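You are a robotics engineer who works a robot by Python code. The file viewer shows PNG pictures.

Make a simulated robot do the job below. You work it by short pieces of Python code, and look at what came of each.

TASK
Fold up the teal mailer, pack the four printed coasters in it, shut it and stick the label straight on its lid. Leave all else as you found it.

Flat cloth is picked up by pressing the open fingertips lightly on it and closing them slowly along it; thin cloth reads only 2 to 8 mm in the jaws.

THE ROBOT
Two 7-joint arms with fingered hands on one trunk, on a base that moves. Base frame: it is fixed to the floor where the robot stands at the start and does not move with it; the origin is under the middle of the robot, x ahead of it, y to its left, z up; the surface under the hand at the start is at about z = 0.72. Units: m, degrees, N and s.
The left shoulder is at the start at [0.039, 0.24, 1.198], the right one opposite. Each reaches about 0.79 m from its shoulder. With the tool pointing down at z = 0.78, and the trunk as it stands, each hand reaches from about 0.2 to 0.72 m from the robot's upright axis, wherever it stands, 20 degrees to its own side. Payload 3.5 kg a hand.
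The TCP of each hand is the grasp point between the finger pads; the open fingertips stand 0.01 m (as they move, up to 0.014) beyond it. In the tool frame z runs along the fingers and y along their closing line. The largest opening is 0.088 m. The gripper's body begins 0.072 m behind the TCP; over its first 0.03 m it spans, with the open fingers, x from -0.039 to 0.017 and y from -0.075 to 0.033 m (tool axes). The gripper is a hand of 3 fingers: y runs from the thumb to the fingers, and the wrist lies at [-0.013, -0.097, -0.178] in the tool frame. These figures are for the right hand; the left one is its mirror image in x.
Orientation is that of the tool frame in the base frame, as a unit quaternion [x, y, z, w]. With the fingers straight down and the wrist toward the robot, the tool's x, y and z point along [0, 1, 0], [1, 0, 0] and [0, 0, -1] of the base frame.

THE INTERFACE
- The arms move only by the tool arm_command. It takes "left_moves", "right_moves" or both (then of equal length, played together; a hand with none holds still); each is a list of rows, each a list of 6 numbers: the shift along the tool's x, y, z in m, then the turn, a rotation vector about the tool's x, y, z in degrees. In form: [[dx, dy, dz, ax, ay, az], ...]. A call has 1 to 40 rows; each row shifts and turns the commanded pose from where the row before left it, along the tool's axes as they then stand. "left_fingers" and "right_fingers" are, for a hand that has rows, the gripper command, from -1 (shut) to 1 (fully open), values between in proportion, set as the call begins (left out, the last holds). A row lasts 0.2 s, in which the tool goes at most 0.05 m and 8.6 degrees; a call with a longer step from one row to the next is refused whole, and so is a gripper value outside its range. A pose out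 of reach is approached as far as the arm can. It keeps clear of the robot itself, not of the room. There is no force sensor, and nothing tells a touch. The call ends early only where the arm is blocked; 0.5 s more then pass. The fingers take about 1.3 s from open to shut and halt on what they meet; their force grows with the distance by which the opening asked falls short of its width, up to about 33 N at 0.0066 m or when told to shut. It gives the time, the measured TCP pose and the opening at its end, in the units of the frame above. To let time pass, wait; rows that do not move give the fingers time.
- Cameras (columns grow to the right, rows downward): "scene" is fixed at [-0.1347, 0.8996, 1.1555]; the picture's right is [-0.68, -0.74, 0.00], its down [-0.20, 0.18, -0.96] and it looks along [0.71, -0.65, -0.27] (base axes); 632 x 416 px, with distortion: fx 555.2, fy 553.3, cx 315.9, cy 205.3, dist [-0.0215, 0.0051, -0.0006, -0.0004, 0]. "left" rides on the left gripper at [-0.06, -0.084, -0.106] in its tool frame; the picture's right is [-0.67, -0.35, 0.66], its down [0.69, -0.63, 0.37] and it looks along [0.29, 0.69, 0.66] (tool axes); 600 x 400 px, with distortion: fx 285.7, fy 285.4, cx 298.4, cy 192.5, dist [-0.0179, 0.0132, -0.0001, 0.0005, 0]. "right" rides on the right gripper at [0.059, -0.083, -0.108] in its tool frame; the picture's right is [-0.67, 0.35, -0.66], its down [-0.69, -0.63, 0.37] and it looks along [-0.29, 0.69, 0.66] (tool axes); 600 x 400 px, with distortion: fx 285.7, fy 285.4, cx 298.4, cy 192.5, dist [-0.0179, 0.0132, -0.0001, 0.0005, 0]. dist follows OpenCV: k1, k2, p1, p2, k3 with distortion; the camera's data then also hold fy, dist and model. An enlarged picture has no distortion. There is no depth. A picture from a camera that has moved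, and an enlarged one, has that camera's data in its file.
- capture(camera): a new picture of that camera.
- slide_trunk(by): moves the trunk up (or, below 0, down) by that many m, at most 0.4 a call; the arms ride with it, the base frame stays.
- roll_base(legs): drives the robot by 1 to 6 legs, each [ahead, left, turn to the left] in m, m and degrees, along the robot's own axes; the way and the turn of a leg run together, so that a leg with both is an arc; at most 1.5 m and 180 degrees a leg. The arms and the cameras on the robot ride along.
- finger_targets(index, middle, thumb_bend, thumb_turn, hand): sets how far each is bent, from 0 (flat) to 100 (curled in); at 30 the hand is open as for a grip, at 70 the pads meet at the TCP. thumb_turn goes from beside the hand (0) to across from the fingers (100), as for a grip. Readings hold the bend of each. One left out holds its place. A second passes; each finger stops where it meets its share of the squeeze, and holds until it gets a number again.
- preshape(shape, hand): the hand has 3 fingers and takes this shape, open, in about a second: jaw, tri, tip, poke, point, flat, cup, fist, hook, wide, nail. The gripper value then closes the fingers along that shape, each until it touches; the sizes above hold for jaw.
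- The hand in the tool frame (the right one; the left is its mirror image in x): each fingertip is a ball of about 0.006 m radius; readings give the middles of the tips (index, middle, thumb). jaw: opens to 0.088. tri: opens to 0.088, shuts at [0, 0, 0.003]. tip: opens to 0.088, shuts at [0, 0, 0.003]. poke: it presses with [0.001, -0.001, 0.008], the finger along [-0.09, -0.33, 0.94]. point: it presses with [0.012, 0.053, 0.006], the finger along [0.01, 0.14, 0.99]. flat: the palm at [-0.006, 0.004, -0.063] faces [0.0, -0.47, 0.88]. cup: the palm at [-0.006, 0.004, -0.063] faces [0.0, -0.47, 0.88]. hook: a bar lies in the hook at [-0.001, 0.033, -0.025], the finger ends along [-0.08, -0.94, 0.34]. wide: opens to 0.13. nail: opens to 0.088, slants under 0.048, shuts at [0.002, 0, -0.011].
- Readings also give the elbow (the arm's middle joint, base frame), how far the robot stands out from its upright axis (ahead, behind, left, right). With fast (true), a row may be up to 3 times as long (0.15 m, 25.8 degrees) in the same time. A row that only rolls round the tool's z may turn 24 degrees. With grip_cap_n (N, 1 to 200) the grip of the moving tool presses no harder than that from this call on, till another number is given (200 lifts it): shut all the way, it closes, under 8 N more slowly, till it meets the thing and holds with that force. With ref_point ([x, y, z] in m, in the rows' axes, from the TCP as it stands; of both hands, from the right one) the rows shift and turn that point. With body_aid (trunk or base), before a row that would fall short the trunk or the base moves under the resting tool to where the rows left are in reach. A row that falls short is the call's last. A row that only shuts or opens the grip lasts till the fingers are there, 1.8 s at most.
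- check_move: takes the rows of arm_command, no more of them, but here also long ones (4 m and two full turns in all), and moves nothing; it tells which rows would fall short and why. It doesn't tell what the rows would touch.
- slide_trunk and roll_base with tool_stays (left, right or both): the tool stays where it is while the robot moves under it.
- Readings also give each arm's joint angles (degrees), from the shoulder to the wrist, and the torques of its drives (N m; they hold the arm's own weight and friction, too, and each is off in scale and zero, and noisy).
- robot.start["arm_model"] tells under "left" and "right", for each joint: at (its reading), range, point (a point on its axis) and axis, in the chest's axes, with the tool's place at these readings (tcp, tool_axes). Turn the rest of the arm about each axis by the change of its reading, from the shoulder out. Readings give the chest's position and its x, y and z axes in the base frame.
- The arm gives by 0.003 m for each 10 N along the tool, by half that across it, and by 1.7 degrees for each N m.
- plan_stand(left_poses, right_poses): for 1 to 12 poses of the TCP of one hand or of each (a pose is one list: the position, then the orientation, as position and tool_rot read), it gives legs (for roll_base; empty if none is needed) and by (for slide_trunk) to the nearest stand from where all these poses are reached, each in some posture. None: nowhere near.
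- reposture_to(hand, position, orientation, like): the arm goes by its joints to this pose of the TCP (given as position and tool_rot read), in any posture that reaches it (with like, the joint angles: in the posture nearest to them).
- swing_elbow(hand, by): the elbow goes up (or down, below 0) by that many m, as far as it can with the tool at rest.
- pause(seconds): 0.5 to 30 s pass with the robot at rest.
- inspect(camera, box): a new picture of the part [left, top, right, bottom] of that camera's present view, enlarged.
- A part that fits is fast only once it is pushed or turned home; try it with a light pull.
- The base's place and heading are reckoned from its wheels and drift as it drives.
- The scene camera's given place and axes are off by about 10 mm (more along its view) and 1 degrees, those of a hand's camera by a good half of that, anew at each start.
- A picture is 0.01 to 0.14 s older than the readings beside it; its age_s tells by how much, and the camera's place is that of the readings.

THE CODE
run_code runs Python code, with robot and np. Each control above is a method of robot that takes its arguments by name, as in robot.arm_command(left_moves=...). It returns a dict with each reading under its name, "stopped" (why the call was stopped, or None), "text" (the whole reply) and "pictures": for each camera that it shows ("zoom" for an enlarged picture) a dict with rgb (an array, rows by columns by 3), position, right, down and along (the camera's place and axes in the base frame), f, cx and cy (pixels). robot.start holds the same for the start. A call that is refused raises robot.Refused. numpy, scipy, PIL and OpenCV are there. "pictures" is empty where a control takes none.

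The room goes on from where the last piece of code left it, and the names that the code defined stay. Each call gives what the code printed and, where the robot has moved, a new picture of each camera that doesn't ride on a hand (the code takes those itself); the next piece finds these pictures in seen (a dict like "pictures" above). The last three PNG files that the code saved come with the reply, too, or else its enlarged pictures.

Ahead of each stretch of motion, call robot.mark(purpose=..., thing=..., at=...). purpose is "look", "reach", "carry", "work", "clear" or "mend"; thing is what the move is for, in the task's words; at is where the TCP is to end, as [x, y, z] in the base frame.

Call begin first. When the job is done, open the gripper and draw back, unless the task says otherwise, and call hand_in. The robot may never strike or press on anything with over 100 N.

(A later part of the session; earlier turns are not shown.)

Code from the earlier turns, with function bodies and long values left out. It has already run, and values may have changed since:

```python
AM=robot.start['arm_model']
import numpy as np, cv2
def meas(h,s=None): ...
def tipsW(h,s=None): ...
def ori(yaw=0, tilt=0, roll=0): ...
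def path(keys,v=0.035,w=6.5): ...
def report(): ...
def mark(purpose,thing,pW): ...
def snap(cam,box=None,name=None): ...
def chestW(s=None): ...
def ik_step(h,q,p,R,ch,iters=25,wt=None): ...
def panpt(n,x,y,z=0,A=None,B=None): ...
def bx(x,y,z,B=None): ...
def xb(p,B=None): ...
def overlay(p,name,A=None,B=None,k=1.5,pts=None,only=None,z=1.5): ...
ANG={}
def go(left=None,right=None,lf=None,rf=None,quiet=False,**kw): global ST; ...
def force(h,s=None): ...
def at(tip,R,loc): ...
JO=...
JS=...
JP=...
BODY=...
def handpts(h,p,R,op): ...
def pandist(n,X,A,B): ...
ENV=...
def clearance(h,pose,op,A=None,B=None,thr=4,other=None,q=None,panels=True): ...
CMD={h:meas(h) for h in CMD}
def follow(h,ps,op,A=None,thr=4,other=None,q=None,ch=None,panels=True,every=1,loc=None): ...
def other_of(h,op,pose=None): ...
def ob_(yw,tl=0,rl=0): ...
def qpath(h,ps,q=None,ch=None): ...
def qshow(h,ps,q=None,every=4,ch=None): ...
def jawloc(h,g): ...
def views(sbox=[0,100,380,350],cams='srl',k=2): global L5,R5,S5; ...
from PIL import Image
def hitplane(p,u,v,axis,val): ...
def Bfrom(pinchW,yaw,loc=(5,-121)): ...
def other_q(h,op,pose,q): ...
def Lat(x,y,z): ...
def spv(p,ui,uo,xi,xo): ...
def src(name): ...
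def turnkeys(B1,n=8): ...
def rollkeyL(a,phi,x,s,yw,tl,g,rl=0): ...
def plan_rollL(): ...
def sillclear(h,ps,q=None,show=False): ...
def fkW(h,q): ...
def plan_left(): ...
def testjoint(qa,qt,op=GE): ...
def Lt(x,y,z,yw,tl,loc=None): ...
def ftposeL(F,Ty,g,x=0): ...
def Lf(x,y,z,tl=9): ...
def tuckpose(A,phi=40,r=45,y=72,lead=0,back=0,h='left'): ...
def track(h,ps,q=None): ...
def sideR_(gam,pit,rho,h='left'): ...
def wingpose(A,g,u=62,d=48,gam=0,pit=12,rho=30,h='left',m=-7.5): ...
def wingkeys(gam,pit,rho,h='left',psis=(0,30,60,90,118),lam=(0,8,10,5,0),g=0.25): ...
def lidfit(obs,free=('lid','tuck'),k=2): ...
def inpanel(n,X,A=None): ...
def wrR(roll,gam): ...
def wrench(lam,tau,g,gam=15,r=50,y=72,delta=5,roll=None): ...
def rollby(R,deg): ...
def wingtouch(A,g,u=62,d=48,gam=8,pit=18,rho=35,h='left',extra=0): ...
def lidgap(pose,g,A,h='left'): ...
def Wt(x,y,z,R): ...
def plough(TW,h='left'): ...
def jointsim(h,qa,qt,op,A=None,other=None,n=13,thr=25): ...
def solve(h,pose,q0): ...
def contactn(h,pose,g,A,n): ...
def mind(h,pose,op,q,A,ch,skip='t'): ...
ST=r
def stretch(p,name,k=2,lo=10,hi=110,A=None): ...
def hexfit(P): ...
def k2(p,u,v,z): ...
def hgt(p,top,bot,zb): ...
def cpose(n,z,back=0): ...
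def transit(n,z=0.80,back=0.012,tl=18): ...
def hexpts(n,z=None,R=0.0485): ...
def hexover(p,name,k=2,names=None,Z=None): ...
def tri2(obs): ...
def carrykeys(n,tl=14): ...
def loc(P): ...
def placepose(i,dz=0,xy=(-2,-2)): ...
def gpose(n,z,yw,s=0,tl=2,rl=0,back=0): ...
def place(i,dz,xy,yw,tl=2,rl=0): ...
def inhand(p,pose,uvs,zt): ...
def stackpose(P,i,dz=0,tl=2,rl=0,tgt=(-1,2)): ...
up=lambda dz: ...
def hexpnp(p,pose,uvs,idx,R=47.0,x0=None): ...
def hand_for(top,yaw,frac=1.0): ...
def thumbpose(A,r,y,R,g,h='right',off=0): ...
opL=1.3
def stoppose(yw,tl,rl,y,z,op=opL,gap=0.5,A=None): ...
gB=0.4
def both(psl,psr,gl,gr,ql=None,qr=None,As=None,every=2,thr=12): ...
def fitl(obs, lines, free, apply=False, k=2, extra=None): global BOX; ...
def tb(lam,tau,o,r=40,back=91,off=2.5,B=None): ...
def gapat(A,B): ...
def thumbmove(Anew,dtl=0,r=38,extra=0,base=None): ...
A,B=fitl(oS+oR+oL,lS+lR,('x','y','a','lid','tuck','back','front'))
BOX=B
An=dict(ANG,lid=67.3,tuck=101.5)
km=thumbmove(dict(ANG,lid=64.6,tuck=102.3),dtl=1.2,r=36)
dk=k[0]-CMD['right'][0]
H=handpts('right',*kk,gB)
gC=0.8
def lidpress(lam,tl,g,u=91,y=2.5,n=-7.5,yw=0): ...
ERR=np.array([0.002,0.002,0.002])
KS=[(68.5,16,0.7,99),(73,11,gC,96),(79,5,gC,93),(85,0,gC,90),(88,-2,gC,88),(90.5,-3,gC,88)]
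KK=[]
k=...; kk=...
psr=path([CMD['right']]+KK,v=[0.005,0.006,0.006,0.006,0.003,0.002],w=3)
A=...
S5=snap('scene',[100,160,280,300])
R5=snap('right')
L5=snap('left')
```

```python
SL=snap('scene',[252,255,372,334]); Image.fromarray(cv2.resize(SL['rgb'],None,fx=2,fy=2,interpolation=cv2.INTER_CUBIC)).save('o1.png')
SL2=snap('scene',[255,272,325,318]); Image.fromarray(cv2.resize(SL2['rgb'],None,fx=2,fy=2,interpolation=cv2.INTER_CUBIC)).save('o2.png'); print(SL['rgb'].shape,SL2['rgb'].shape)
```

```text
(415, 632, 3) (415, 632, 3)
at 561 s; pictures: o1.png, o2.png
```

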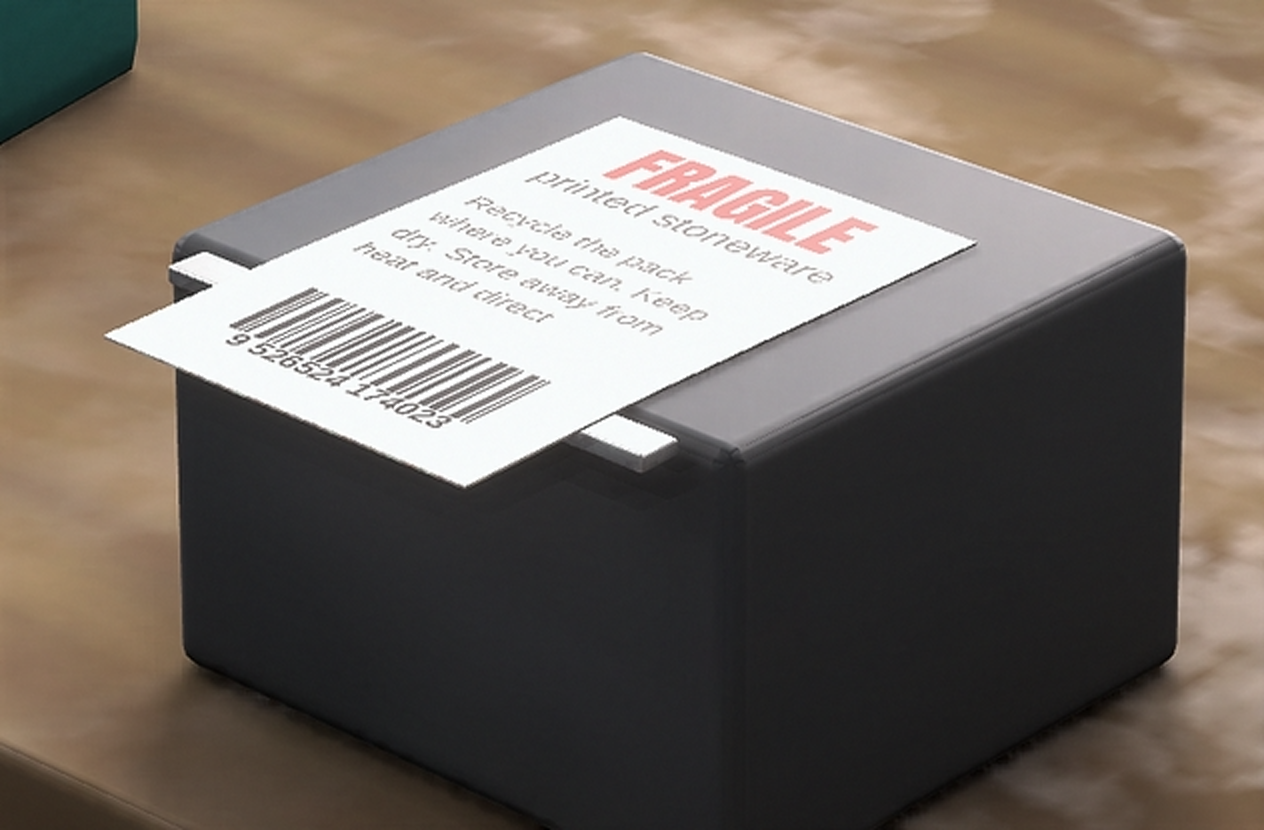

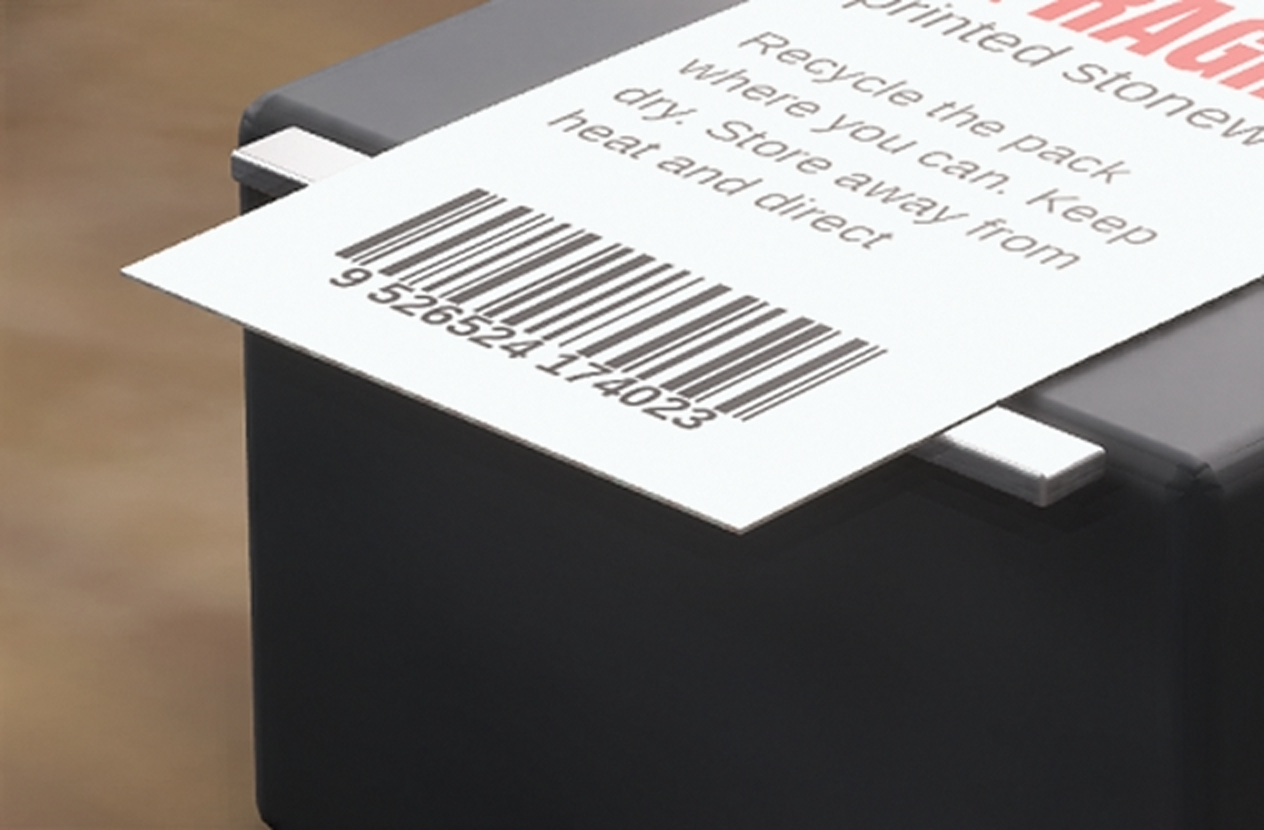

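```python
print(report())
for n in ['go','path','follow','clearance','ori','ob_','at','jawloc','snap','views','overlay','stretch','fit','fitl','k2','tri2','inhand','mark','shape','repost','both','check','retime','solve','qpath','qshow','jointsim','handpts','meas','tipsW','force']:
    try:
        print(src(n))
    except Exception as e: print(n,e)
```

```text
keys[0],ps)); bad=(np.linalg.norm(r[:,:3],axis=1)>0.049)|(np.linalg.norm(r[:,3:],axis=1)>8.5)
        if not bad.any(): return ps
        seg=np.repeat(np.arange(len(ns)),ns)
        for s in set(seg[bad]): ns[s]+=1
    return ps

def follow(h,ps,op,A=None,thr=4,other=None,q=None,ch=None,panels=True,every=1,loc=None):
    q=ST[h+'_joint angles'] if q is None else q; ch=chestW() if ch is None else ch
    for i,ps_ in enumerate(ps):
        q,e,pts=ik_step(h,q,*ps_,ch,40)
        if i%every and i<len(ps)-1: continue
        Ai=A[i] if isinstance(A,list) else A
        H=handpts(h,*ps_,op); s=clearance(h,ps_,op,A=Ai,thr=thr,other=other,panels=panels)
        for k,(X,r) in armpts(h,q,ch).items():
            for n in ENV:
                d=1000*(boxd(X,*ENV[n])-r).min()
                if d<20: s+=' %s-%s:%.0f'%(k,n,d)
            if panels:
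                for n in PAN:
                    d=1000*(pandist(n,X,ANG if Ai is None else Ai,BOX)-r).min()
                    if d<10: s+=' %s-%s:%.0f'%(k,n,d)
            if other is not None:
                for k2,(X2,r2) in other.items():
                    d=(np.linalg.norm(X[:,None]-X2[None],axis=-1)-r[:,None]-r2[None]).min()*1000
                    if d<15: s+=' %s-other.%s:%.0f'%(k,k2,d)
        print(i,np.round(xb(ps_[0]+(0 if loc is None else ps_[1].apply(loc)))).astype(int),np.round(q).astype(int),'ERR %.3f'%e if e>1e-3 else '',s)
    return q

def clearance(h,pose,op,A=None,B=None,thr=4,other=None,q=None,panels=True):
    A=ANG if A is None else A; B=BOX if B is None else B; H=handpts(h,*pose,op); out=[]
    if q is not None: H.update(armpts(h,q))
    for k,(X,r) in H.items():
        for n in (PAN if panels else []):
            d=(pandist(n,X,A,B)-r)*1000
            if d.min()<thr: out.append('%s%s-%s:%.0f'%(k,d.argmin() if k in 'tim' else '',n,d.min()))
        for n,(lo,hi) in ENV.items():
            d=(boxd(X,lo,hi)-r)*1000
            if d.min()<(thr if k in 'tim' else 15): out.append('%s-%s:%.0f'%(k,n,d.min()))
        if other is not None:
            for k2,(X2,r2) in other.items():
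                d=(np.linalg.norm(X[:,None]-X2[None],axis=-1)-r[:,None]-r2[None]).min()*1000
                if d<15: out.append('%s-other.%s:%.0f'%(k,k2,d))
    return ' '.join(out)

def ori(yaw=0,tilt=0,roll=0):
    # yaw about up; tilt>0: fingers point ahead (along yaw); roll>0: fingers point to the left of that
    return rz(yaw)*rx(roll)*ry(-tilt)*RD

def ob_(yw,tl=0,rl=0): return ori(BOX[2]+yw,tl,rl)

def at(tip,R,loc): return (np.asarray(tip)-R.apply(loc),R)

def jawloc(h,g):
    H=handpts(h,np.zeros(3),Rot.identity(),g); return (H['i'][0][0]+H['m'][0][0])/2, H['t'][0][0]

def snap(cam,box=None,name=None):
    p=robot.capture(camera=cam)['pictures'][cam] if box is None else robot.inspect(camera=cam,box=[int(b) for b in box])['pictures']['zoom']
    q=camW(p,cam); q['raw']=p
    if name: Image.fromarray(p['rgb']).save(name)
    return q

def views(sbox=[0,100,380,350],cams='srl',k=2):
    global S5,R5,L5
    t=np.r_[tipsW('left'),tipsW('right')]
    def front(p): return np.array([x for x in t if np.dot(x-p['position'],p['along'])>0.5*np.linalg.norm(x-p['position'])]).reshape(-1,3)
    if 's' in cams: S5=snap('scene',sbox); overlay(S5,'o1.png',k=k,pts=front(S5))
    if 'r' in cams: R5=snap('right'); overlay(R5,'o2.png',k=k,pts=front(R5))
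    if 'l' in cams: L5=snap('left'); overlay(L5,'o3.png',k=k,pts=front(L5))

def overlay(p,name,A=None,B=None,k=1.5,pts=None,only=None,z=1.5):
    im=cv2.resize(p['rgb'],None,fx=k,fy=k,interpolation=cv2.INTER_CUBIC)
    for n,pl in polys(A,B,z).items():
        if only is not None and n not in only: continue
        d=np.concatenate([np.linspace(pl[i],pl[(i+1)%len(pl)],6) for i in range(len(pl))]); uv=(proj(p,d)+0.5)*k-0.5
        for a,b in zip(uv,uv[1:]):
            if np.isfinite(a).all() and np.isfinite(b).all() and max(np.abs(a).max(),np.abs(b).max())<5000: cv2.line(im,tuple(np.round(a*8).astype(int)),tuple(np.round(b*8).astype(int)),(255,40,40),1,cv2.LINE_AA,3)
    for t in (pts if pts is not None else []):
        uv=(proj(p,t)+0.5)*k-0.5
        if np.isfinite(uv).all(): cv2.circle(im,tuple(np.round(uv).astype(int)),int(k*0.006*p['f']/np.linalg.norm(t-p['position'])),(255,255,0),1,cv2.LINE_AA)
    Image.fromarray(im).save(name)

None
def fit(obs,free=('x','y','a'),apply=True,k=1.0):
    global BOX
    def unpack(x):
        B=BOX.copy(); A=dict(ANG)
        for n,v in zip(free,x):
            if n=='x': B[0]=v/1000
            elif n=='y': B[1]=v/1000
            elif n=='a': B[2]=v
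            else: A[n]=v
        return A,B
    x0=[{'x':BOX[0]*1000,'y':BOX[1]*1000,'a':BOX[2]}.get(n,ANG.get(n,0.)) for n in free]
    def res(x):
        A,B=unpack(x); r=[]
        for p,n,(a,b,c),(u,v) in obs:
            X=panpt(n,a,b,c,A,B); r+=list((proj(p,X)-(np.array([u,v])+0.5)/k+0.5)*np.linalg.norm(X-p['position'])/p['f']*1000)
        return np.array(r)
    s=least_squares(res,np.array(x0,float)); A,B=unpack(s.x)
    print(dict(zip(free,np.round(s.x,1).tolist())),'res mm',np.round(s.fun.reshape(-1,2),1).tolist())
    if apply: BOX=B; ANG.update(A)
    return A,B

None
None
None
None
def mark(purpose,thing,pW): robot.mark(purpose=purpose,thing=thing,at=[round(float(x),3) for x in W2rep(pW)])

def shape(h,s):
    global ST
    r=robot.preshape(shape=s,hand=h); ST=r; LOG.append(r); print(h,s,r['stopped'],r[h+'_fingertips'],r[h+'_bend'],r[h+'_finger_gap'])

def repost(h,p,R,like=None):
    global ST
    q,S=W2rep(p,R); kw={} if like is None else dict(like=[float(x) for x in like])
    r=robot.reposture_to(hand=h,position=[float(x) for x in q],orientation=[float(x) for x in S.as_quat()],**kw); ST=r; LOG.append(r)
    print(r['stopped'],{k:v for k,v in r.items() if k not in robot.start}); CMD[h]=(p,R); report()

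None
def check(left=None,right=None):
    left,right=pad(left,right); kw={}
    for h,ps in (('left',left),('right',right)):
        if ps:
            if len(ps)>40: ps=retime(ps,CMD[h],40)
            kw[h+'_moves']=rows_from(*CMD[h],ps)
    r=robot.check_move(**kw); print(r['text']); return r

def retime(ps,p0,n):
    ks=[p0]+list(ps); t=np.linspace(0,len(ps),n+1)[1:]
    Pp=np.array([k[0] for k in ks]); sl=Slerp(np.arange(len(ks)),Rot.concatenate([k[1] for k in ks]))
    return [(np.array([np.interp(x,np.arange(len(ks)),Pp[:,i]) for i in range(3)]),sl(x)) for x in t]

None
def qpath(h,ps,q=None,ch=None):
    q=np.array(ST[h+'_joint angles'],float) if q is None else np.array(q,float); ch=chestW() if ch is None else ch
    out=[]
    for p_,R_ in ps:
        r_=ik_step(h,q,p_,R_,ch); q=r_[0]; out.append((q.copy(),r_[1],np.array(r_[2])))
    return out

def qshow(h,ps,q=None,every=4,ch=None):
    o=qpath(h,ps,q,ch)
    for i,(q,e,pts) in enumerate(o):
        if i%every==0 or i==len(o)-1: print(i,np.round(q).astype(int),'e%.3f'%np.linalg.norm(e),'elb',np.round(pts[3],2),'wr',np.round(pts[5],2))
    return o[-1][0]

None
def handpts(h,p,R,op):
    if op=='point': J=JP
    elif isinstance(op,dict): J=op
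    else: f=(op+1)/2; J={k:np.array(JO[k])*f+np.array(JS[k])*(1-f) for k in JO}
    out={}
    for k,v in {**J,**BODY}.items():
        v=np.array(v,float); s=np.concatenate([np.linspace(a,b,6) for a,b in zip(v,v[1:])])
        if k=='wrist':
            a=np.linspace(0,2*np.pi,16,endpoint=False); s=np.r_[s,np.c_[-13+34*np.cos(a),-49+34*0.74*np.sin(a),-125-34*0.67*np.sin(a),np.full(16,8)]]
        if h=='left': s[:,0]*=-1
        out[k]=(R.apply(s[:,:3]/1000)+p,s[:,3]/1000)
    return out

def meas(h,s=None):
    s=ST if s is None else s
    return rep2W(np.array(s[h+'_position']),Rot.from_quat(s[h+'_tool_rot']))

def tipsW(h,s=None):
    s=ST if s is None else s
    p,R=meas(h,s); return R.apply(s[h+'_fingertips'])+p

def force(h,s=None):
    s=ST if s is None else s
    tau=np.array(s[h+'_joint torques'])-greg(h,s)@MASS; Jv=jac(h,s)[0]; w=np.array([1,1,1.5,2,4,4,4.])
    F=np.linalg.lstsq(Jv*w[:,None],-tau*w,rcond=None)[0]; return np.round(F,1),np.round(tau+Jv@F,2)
at 561 s; pictures: none, as the robot has not moved
```

```python
report()
for n in ['go','path','at','k2','tri2','inhand','hit','proj','solve','bx','xb','bdir','other_of','other_q','armpts','report']:
    s=src(n)
    if s: print(s)
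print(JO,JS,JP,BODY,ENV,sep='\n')
views()
```

```text
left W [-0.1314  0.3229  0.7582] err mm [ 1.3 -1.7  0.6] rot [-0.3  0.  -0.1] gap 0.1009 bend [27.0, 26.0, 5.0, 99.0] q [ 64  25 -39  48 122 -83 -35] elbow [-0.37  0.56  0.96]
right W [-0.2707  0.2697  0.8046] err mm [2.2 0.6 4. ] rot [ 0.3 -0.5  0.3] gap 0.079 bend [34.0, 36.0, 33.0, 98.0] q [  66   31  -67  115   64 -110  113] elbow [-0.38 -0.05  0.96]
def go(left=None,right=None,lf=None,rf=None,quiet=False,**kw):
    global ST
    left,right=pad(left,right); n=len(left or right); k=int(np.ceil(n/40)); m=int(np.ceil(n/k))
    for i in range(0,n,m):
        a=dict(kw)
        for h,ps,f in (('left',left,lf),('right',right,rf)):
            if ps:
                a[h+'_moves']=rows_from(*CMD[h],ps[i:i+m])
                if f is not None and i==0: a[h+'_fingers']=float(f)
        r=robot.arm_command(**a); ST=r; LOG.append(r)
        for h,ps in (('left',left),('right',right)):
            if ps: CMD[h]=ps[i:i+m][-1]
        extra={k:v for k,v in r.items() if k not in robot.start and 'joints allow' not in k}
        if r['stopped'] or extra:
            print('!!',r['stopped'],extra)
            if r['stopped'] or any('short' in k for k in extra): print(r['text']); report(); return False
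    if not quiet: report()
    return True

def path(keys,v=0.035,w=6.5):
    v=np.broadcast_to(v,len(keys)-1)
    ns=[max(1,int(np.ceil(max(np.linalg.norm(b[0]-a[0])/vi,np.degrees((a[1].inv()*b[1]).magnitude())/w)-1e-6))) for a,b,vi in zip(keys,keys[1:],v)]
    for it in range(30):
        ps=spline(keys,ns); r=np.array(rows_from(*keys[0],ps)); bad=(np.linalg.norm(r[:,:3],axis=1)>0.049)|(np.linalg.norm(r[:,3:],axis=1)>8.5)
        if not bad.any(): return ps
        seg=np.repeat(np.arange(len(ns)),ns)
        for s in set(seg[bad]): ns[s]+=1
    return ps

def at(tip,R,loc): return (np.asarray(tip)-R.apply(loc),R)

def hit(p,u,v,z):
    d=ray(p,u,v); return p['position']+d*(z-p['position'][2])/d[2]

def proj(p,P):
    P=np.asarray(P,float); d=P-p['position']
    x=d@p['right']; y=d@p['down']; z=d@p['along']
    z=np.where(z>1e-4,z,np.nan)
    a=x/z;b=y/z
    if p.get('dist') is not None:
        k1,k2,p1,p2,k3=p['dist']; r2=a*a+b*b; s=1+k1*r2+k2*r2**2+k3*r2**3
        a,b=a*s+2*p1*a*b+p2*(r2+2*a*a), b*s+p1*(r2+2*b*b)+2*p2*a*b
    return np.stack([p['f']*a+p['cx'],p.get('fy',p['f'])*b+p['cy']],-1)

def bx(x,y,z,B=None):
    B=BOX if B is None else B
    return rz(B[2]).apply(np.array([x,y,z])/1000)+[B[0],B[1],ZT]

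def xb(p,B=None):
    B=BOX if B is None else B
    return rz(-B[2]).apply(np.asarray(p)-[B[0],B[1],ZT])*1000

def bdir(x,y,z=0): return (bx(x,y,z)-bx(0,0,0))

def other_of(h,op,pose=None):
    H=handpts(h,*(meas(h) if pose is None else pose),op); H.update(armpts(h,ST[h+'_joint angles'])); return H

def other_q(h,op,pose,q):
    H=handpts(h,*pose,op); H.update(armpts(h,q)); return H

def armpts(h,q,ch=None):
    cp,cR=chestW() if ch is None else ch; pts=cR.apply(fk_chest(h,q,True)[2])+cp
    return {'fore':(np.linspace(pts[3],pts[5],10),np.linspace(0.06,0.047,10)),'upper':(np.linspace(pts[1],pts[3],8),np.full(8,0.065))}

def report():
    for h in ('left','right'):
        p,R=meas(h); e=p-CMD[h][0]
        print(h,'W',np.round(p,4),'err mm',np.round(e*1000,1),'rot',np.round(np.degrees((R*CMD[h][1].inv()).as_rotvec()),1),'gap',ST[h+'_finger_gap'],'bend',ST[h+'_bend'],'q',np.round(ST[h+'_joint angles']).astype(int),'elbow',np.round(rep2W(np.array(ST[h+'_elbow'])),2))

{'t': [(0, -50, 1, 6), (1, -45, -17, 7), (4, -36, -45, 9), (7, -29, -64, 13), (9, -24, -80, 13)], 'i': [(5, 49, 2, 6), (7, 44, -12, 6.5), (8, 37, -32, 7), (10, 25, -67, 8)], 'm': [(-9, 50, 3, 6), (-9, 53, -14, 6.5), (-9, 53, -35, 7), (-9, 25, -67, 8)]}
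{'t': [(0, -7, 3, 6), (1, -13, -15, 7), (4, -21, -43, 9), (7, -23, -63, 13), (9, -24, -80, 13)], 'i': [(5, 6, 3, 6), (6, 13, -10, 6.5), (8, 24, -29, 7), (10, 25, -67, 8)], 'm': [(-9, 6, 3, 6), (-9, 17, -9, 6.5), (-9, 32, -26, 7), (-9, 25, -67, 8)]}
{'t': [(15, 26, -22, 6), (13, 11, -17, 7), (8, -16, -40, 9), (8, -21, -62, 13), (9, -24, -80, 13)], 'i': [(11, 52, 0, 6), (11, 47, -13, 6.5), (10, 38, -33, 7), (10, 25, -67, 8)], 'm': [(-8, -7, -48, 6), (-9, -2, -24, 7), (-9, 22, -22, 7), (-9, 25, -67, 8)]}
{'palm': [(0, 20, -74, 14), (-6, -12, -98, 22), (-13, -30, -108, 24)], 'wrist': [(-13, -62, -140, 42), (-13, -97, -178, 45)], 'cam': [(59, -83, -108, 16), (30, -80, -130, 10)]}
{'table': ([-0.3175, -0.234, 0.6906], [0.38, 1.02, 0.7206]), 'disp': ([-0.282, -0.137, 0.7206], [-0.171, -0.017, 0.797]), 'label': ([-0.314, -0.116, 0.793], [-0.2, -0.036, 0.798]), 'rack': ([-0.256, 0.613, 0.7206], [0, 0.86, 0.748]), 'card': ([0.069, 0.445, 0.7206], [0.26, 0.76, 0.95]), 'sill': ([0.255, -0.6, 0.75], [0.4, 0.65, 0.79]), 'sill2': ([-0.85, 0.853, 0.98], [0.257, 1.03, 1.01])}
at 561 s; pictures: o1.png, o2.png, o3.png
```

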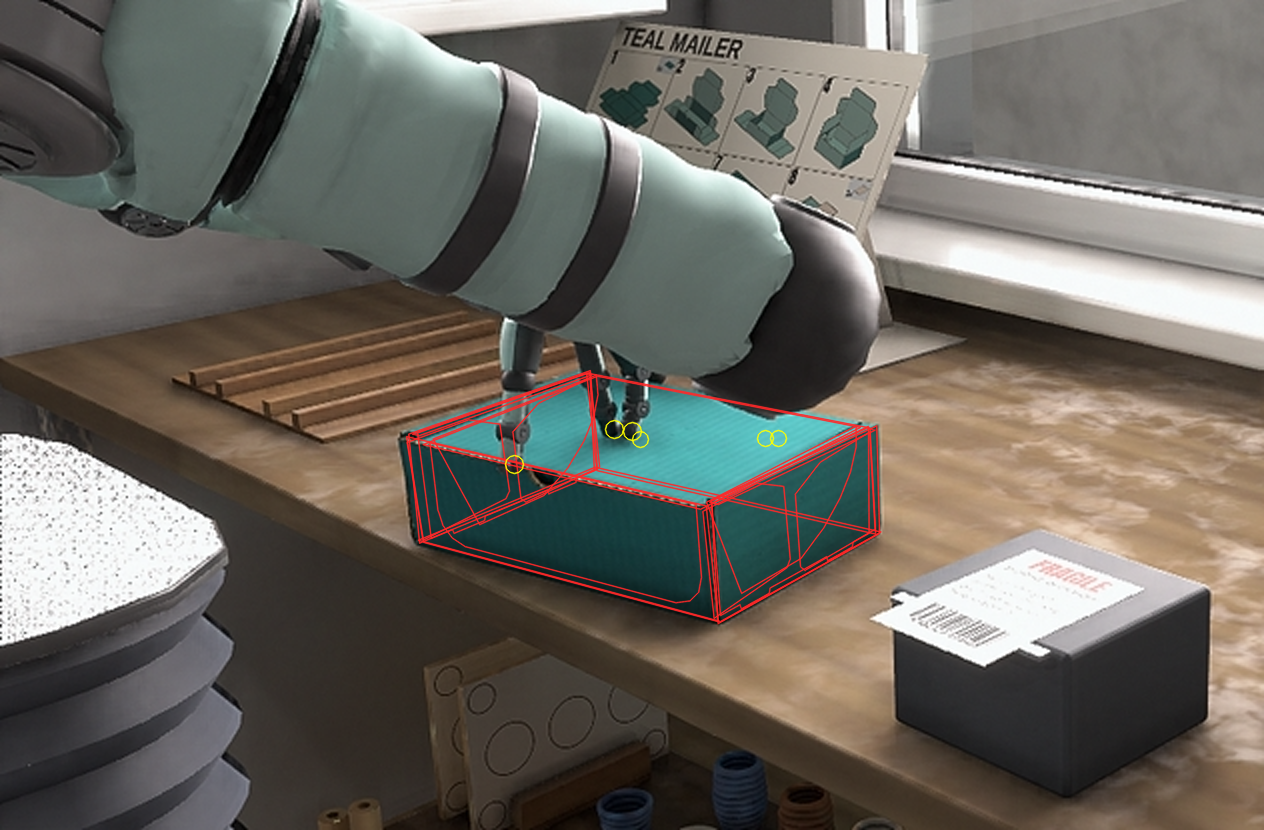

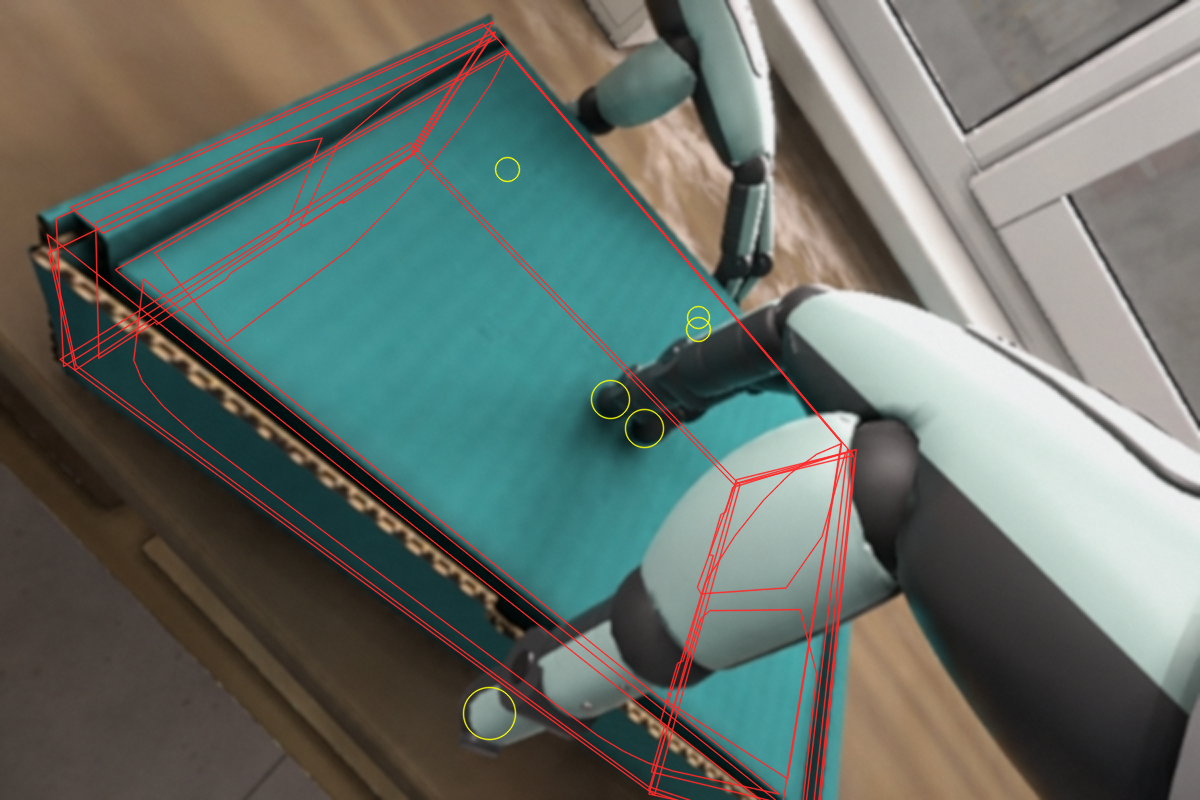

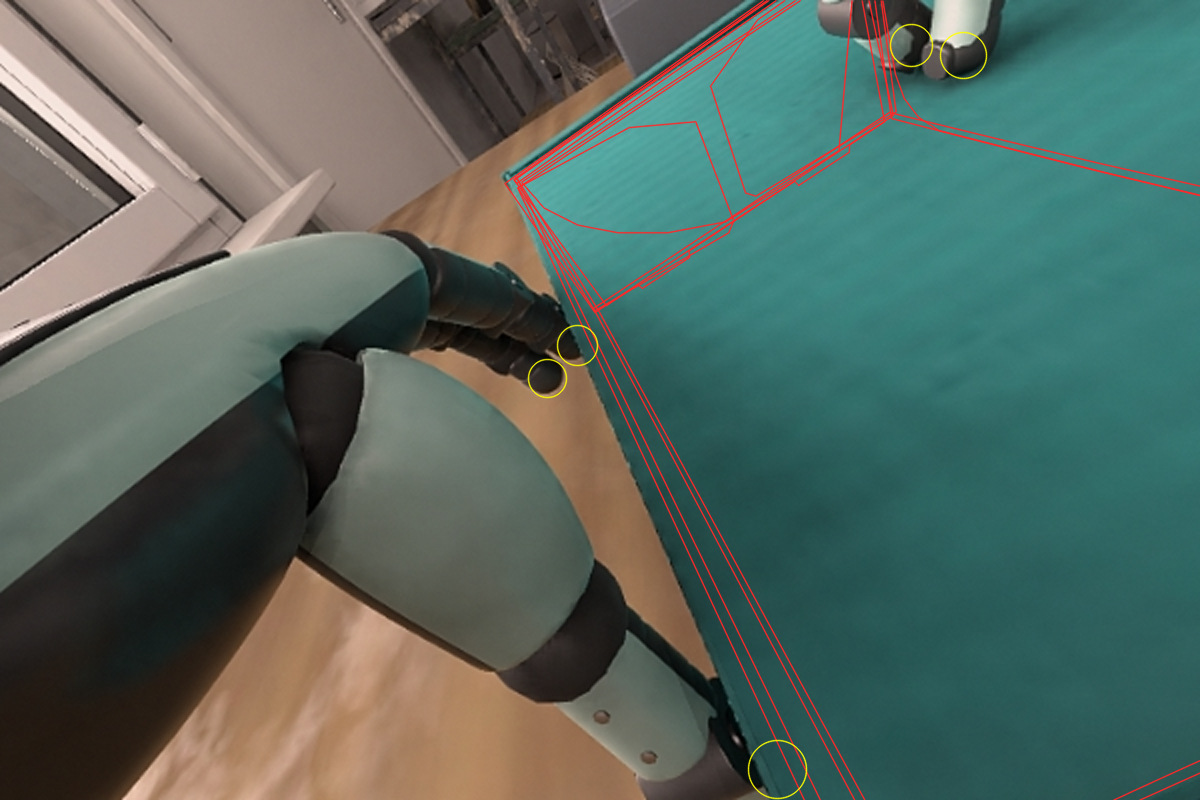

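```python
print([ (j['range']) for j in AM['right']['joints']] if 'joints' in AM['right'] else AM['right'].keys())
locS=np.array([-0.001,0,0.003])
LBc=np.array([-0.303,-0.076,0.7965])
q0=np.array(ST['right_joint angles'],float)
pk=at(LBc,ori(0,88,0),locS); pre=at(LBc+[-0.04,0,0.0],ori(0,88,0),locS)
pl=at(bx(-47,-20.4,76+27),ob_(0,75,0),locS)
p0,R0=CMD['right']
keys=[(p0,R0),(p0+[0,0,0.04],R0),(np.array([-0.30,0.12,0.89]),ori(8,30,0)),(np.array([-0.34,-0.03,0.86]),ori(0,65,0)),pre,pk]
ps=path(keys); print(len(ps))
qe=qshow('right',ps,every=2)
ps2=path([pk,(pk[0]+[-0.01,0,0.04],ori(0,85,0)),(np.array([-0.29,0.1,0.87]),ori(6,78,0)),(pl[0]+[0,0,0.03],pl[1]),pl])
qshow('right',ps2,q=qe,every=2)
```

```text
dict_keys(['at', 'range', 'point', 'axis', 'slides', 'tcp', 'tool_axes'])
20
0 [  68   31  -65  116   69 -113  115] e0.000 elb [-0.37 -0.05  0.97] wr [-0.36  0.24  1.01]
2 [  70   33  -64  120   73 -117  118] e0.000 elb [-0.36 -0.05  0.99] wr [-0.36  0.23  1.03]
4 [  66   43  -63  134   63 -119  121] e0.000 elb [-0.39 -0.11  0.99] wr [-0.4   0.18  1.03]
6 [  40   48  -49  144   36 -112  104] e0.024 elb [-0.48 -0.16  0.92] wr [-0.44  0.11  1.  ]
8 [ -3  15 -16 144  11 -73  37] e0.056 elb [-0.7  -0.04  0.81] wr [-0.47  0.06  0.95]
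10 [-20  11  -6 144   9 -37  18] e0.032 elb [-0.79 -0.03  0.83] wr [-0.51  0.01  0.91]
12 [-28  12   0 138   2  -4  13] e0.000 elb [-0.82 -0.03  0.86] wr [-0.54 -0.03  0.88]
14 [-28  10   4 124  -4  26   6] e0.000 elb [-0.82 -0.02  0.85] wr [-0.54 -0.06  0.81]
16 [-21  10   6 102 -12  59  -3] e0.000 elb [-0.79 -0.03  0.83] wr [-0.53 -0.08  0.72]
18 [-17  11   7  96 -14  64  -5] e0.000 elb [-0.77 -0.03  0.83] wr [-0.51 -0.09  0.71]
19 [-12  11   7  94 -13  62  -4] e0.000 elb [-0.75 -0.03  0.82] wr [-0.49 -0.09  0.71]
0 [-16  11   7 102 -11  55  -2] e0.000 elb [-0.76 -0.03  0.82] wr [-0.5  -0.09  0.73]
2 [-18  12   7 110  -8  45   2] e0.000 elb [-0.78 -0.04  0.83] wr [-0.5  -0.08  0.77]
4 [-19   8   1 118  -9  35   1] e0.000 elb [-0.78 -0.02  0.83] wr [-0.5  -0.03  0.79]
6 [-18   2  -8 121 -12  27  -2] e0.000 elb [-0.77  0.02  0.82] wr [-0.49  0.04  0.81]
8 [-16  -4 -16 120 -14  22  -6] e0.000 elb [-0.76  0.06  0.82] wr [-0.47  0.1   0.81]
10 [-12 -12 -22 113 -17  20 -11] e0.000 elb [-0.74  0.1   0.82] wr [-0.46  0.16  0.82]
12 [ -9 -15 -24 106 -18  22 -14] e0.000 elb [-0.72  0.12  0.82] wr [-0.45  0.2   0.81]
13 [ -9 -15 -22 100 -19  29 -16] e0.000 elb [-0.72  0.11  0.82] wr [-0.45  0.2   0.78]
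at 561 s; pictures: none, as the robot has not moved
```

```python
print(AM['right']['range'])
print(src('ik_step')); print(src('jointsim')); print(src('solve'))
rng=np.random.default_rng(0); lo,hi=np.array(AM['right']['range']).T
def family(h,pose,n=120):
    out=[]
    for i in range(n):
        qs=rng.uniform(lo,hi); q,e,pts=ik_step(h,qs,*pose,chestW(),120)
        if np.linalg.norm(e)<1e-3: out.append((np.round(q).astype(int),np.round(np.array(pts)[3],2)))
    return out
for nm,ps_ in (('pick',pk),('place',pl)):
    F=family('right',ps_); F.sort(key=lambda t:(t[0][5]>0,t[0][2])); print(nm,len(F))
    for q,e in F[::max(1,len(F)//24)]: print(q,e)
```

```text
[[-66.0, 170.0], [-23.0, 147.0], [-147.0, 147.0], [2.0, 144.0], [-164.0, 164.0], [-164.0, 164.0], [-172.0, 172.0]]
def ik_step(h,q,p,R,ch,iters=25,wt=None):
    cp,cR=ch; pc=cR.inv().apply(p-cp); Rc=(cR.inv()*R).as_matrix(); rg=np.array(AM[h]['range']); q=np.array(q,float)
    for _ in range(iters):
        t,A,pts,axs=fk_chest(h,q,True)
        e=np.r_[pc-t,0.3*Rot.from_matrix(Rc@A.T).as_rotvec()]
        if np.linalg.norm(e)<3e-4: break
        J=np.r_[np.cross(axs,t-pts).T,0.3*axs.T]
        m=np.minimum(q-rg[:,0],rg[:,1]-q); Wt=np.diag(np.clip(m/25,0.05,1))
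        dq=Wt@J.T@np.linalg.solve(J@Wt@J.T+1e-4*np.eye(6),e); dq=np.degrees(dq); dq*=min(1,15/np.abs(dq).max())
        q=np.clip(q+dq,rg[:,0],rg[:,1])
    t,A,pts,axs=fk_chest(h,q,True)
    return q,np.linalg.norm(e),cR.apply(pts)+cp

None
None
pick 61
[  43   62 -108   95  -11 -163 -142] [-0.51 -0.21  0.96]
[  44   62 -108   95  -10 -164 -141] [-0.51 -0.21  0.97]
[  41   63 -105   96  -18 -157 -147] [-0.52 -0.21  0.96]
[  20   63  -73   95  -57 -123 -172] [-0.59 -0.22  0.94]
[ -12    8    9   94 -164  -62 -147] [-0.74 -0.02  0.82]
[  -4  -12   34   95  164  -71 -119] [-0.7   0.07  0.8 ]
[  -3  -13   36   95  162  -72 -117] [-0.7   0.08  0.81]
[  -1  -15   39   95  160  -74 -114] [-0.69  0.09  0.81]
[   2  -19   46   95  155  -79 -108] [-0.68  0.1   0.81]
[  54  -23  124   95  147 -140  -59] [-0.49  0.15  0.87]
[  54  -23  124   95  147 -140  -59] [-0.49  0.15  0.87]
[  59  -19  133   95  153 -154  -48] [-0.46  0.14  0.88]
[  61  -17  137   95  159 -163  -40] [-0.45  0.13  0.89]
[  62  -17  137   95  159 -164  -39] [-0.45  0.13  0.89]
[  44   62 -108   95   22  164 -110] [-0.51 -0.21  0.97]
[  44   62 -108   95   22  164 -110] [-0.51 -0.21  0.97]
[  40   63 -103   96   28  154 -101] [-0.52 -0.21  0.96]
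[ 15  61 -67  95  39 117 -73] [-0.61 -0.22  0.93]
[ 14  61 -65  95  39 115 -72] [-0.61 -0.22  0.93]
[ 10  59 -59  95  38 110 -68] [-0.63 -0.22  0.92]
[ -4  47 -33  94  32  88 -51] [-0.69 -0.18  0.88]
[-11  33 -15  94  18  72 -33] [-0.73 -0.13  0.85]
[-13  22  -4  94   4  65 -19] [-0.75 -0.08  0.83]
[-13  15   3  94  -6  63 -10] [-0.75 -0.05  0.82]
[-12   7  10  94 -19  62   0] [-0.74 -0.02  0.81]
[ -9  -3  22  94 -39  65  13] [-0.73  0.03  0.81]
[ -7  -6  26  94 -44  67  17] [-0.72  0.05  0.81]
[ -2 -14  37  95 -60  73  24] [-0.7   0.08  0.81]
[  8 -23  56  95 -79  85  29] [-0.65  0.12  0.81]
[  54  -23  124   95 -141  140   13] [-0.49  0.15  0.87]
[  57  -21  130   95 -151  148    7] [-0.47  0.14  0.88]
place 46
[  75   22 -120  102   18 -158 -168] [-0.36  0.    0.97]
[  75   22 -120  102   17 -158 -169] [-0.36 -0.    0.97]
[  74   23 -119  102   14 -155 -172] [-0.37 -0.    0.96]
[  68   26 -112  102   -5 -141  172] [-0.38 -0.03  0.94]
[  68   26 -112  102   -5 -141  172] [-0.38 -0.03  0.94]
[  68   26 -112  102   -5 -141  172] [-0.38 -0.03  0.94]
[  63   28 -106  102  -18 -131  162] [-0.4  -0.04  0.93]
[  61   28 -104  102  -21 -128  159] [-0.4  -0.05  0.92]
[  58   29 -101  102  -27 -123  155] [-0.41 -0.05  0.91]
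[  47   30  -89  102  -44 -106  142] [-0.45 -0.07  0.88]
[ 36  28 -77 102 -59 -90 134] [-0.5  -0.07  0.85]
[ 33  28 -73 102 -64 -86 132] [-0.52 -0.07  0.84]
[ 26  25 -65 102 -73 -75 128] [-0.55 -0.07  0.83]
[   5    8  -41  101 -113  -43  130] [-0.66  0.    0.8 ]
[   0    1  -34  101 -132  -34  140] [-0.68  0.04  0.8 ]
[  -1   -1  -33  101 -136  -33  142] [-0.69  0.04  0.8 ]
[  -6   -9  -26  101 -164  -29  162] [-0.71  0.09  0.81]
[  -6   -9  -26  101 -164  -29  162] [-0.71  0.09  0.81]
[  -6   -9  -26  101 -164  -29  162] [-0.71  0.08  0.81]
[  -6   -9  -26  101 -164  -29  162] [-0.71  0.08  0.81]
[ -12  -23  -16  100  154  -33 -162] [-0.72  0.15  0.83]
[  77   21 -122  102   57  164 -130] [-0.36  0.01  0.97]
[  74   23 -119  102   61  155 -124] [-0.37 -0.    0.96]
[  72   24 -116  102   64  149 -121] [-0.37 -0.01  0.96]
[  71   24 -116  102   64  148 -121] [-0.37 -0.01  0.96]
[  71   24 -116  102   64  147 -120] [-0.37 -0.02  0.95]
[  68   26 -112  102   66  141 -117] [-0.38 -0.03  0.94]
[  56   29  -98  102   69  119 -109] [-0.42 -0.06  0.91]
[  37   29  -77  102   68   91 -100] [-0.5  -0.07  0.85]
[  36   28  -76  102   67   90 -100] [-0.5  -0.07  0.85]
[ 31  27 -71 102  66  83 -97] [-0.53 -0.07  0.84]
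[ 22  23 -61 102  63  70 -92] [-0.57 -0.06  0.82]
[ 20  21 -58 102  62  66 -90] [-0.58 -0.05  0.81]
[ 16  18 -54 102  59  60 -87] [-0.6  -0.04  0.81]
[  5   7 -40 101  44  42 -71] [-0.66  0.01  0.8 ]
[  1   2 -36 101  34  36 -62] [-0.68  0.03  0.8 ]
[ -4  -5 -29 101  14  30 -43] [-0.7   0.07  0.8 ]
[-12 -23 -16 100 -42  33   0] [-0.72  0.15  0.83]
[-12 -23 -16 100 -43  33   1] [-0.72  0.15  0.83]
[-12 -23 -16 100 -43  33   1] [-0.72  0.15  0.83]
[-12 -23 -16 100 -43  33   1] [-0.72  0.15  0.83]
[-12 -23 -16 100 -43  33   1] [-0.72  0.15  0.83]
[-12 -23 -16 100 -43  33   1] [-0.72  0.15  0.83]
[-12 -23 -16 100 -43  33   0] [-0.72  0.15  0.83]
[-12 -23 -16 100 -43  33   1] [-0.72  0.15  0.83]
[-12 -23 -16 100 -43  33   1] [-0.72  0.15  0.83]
at 561 s; pictures: none, as the robot has not moved
```

```python
up=(p0+[0,0,0.05],R0); qu=qpath('right',path([(p0,R0),up]))[-1][0]; print(np.round(qu))
for dx,dz,tl in ((-0.05,0.03,75),(-0.06,0.05,65),(-0.05,0.0,88)):
    pre=at(LBc+[dx,0,dz],ori(0,tl,0),locS)
    qt,e,_=ik_step('right',[-20,18,0,98,-2,62,-12],*pre,chestW(),100); print('target',np.round(qt),e)
    jointsim('right',qu,qt,0.8,ANG,other_of('left',opL),12,10)
```

```text
[  71.   32.  -63.  118.   75. -117.  117.]
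target [-28.  20.   2. 116.   7.  40.  -7.] 2.050812201731897e-06
0.00 [-62   3 130] {}
0.09 [-74  32 115] {}
0.18 [-77  53 111] {}
0.27 [-70  59 115] {}
0.36 [-58  48 121] {}
0.45 [-45  20 124] {}
0.55 [-38 -25 122] {}
0.64 [-42 -83 117] {}
0.73 [ -61 -147  109] {'box': (5, 't', 'sideR')}
0.82 [ -97 -211  102] {}
0.91 [-149 -270  100] {'label': (24, 't')}
1.00 [-212 -318  107] {}
target [-34.  21.   6. 129.  16.  20.  -2.] 1.4887923870673254e-05
0.00 [-62   3 130] {}
0.09 [-80  30 115] {}
0.18 [-88  48 112] {}
0.27 [-88  53 115] {}
0.36 [-81  43 121] {}
0.45 [-73  15 125] {}
0.55 [-68 -27 125] {}
0.64 [-72 -82 121] {}
0.73 [ -89 -144  116] {}
0.82 [-121 -207  113] {}
0.91 [-166 -266  116] {}
1.00 [-222 -316  127] {}
target [-21.  17.   0.  98.  -5.  68. -14.] 8.253333979360316e-07
0.00 [-62   3 130] {}
0.09 [-65  36 115] {}
0.18 [-58  59 113] {}
0.27 [-42  65 118] {}
0.36 [-21  51 124] {}
0.45 [ -4  18 126] {}
0.55 [  4 -32 122] {}
0.64 [ -3 -93 113] {'box': (1, 't', 'lid')}
0.73 [ -29 -158  100] {}
0.82 [ -74 -221   88] {'label': (20, 'palm')}
0.91 [-137 -275   79] {'disp': (10, 't')}
1.00 [-212 -318   76] {}
at 561 s; pictures: none, as the robot has not moved
```

```python
p0,R0=CMD['right']
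mark('clear','lid of the teal mailer',p0+[0,0,0.08])
go(right=[(p0+[0,0,d],R0) for d in (0.006,0.016,0.03)])
views()
```

```text
left W [-0.1307  0.323   0.7578] err mm [ 2.  -1.6  0.2] rot [-0.3  0.  -0.1] gap 0.1009 bend [27.0, 26.0, 5.0, 99.0] q [ 64  25 -39  48 122 -83 -35] elbow [-0.37  0.56  0.95]
right W [-0.2697  0.2705  0.8313] err mm [3.2 1.3 0.7] rot [0.1 0.3 0.3] gap 0.081 bend [35.0, 33.0, 33.0, 98.0] q [  70   31  -66  117   71 -114  116] elbow [-0.36 -0.05  0.98]
at 562 s; pictures: scene, o1.png, o2.png, o3.png
```

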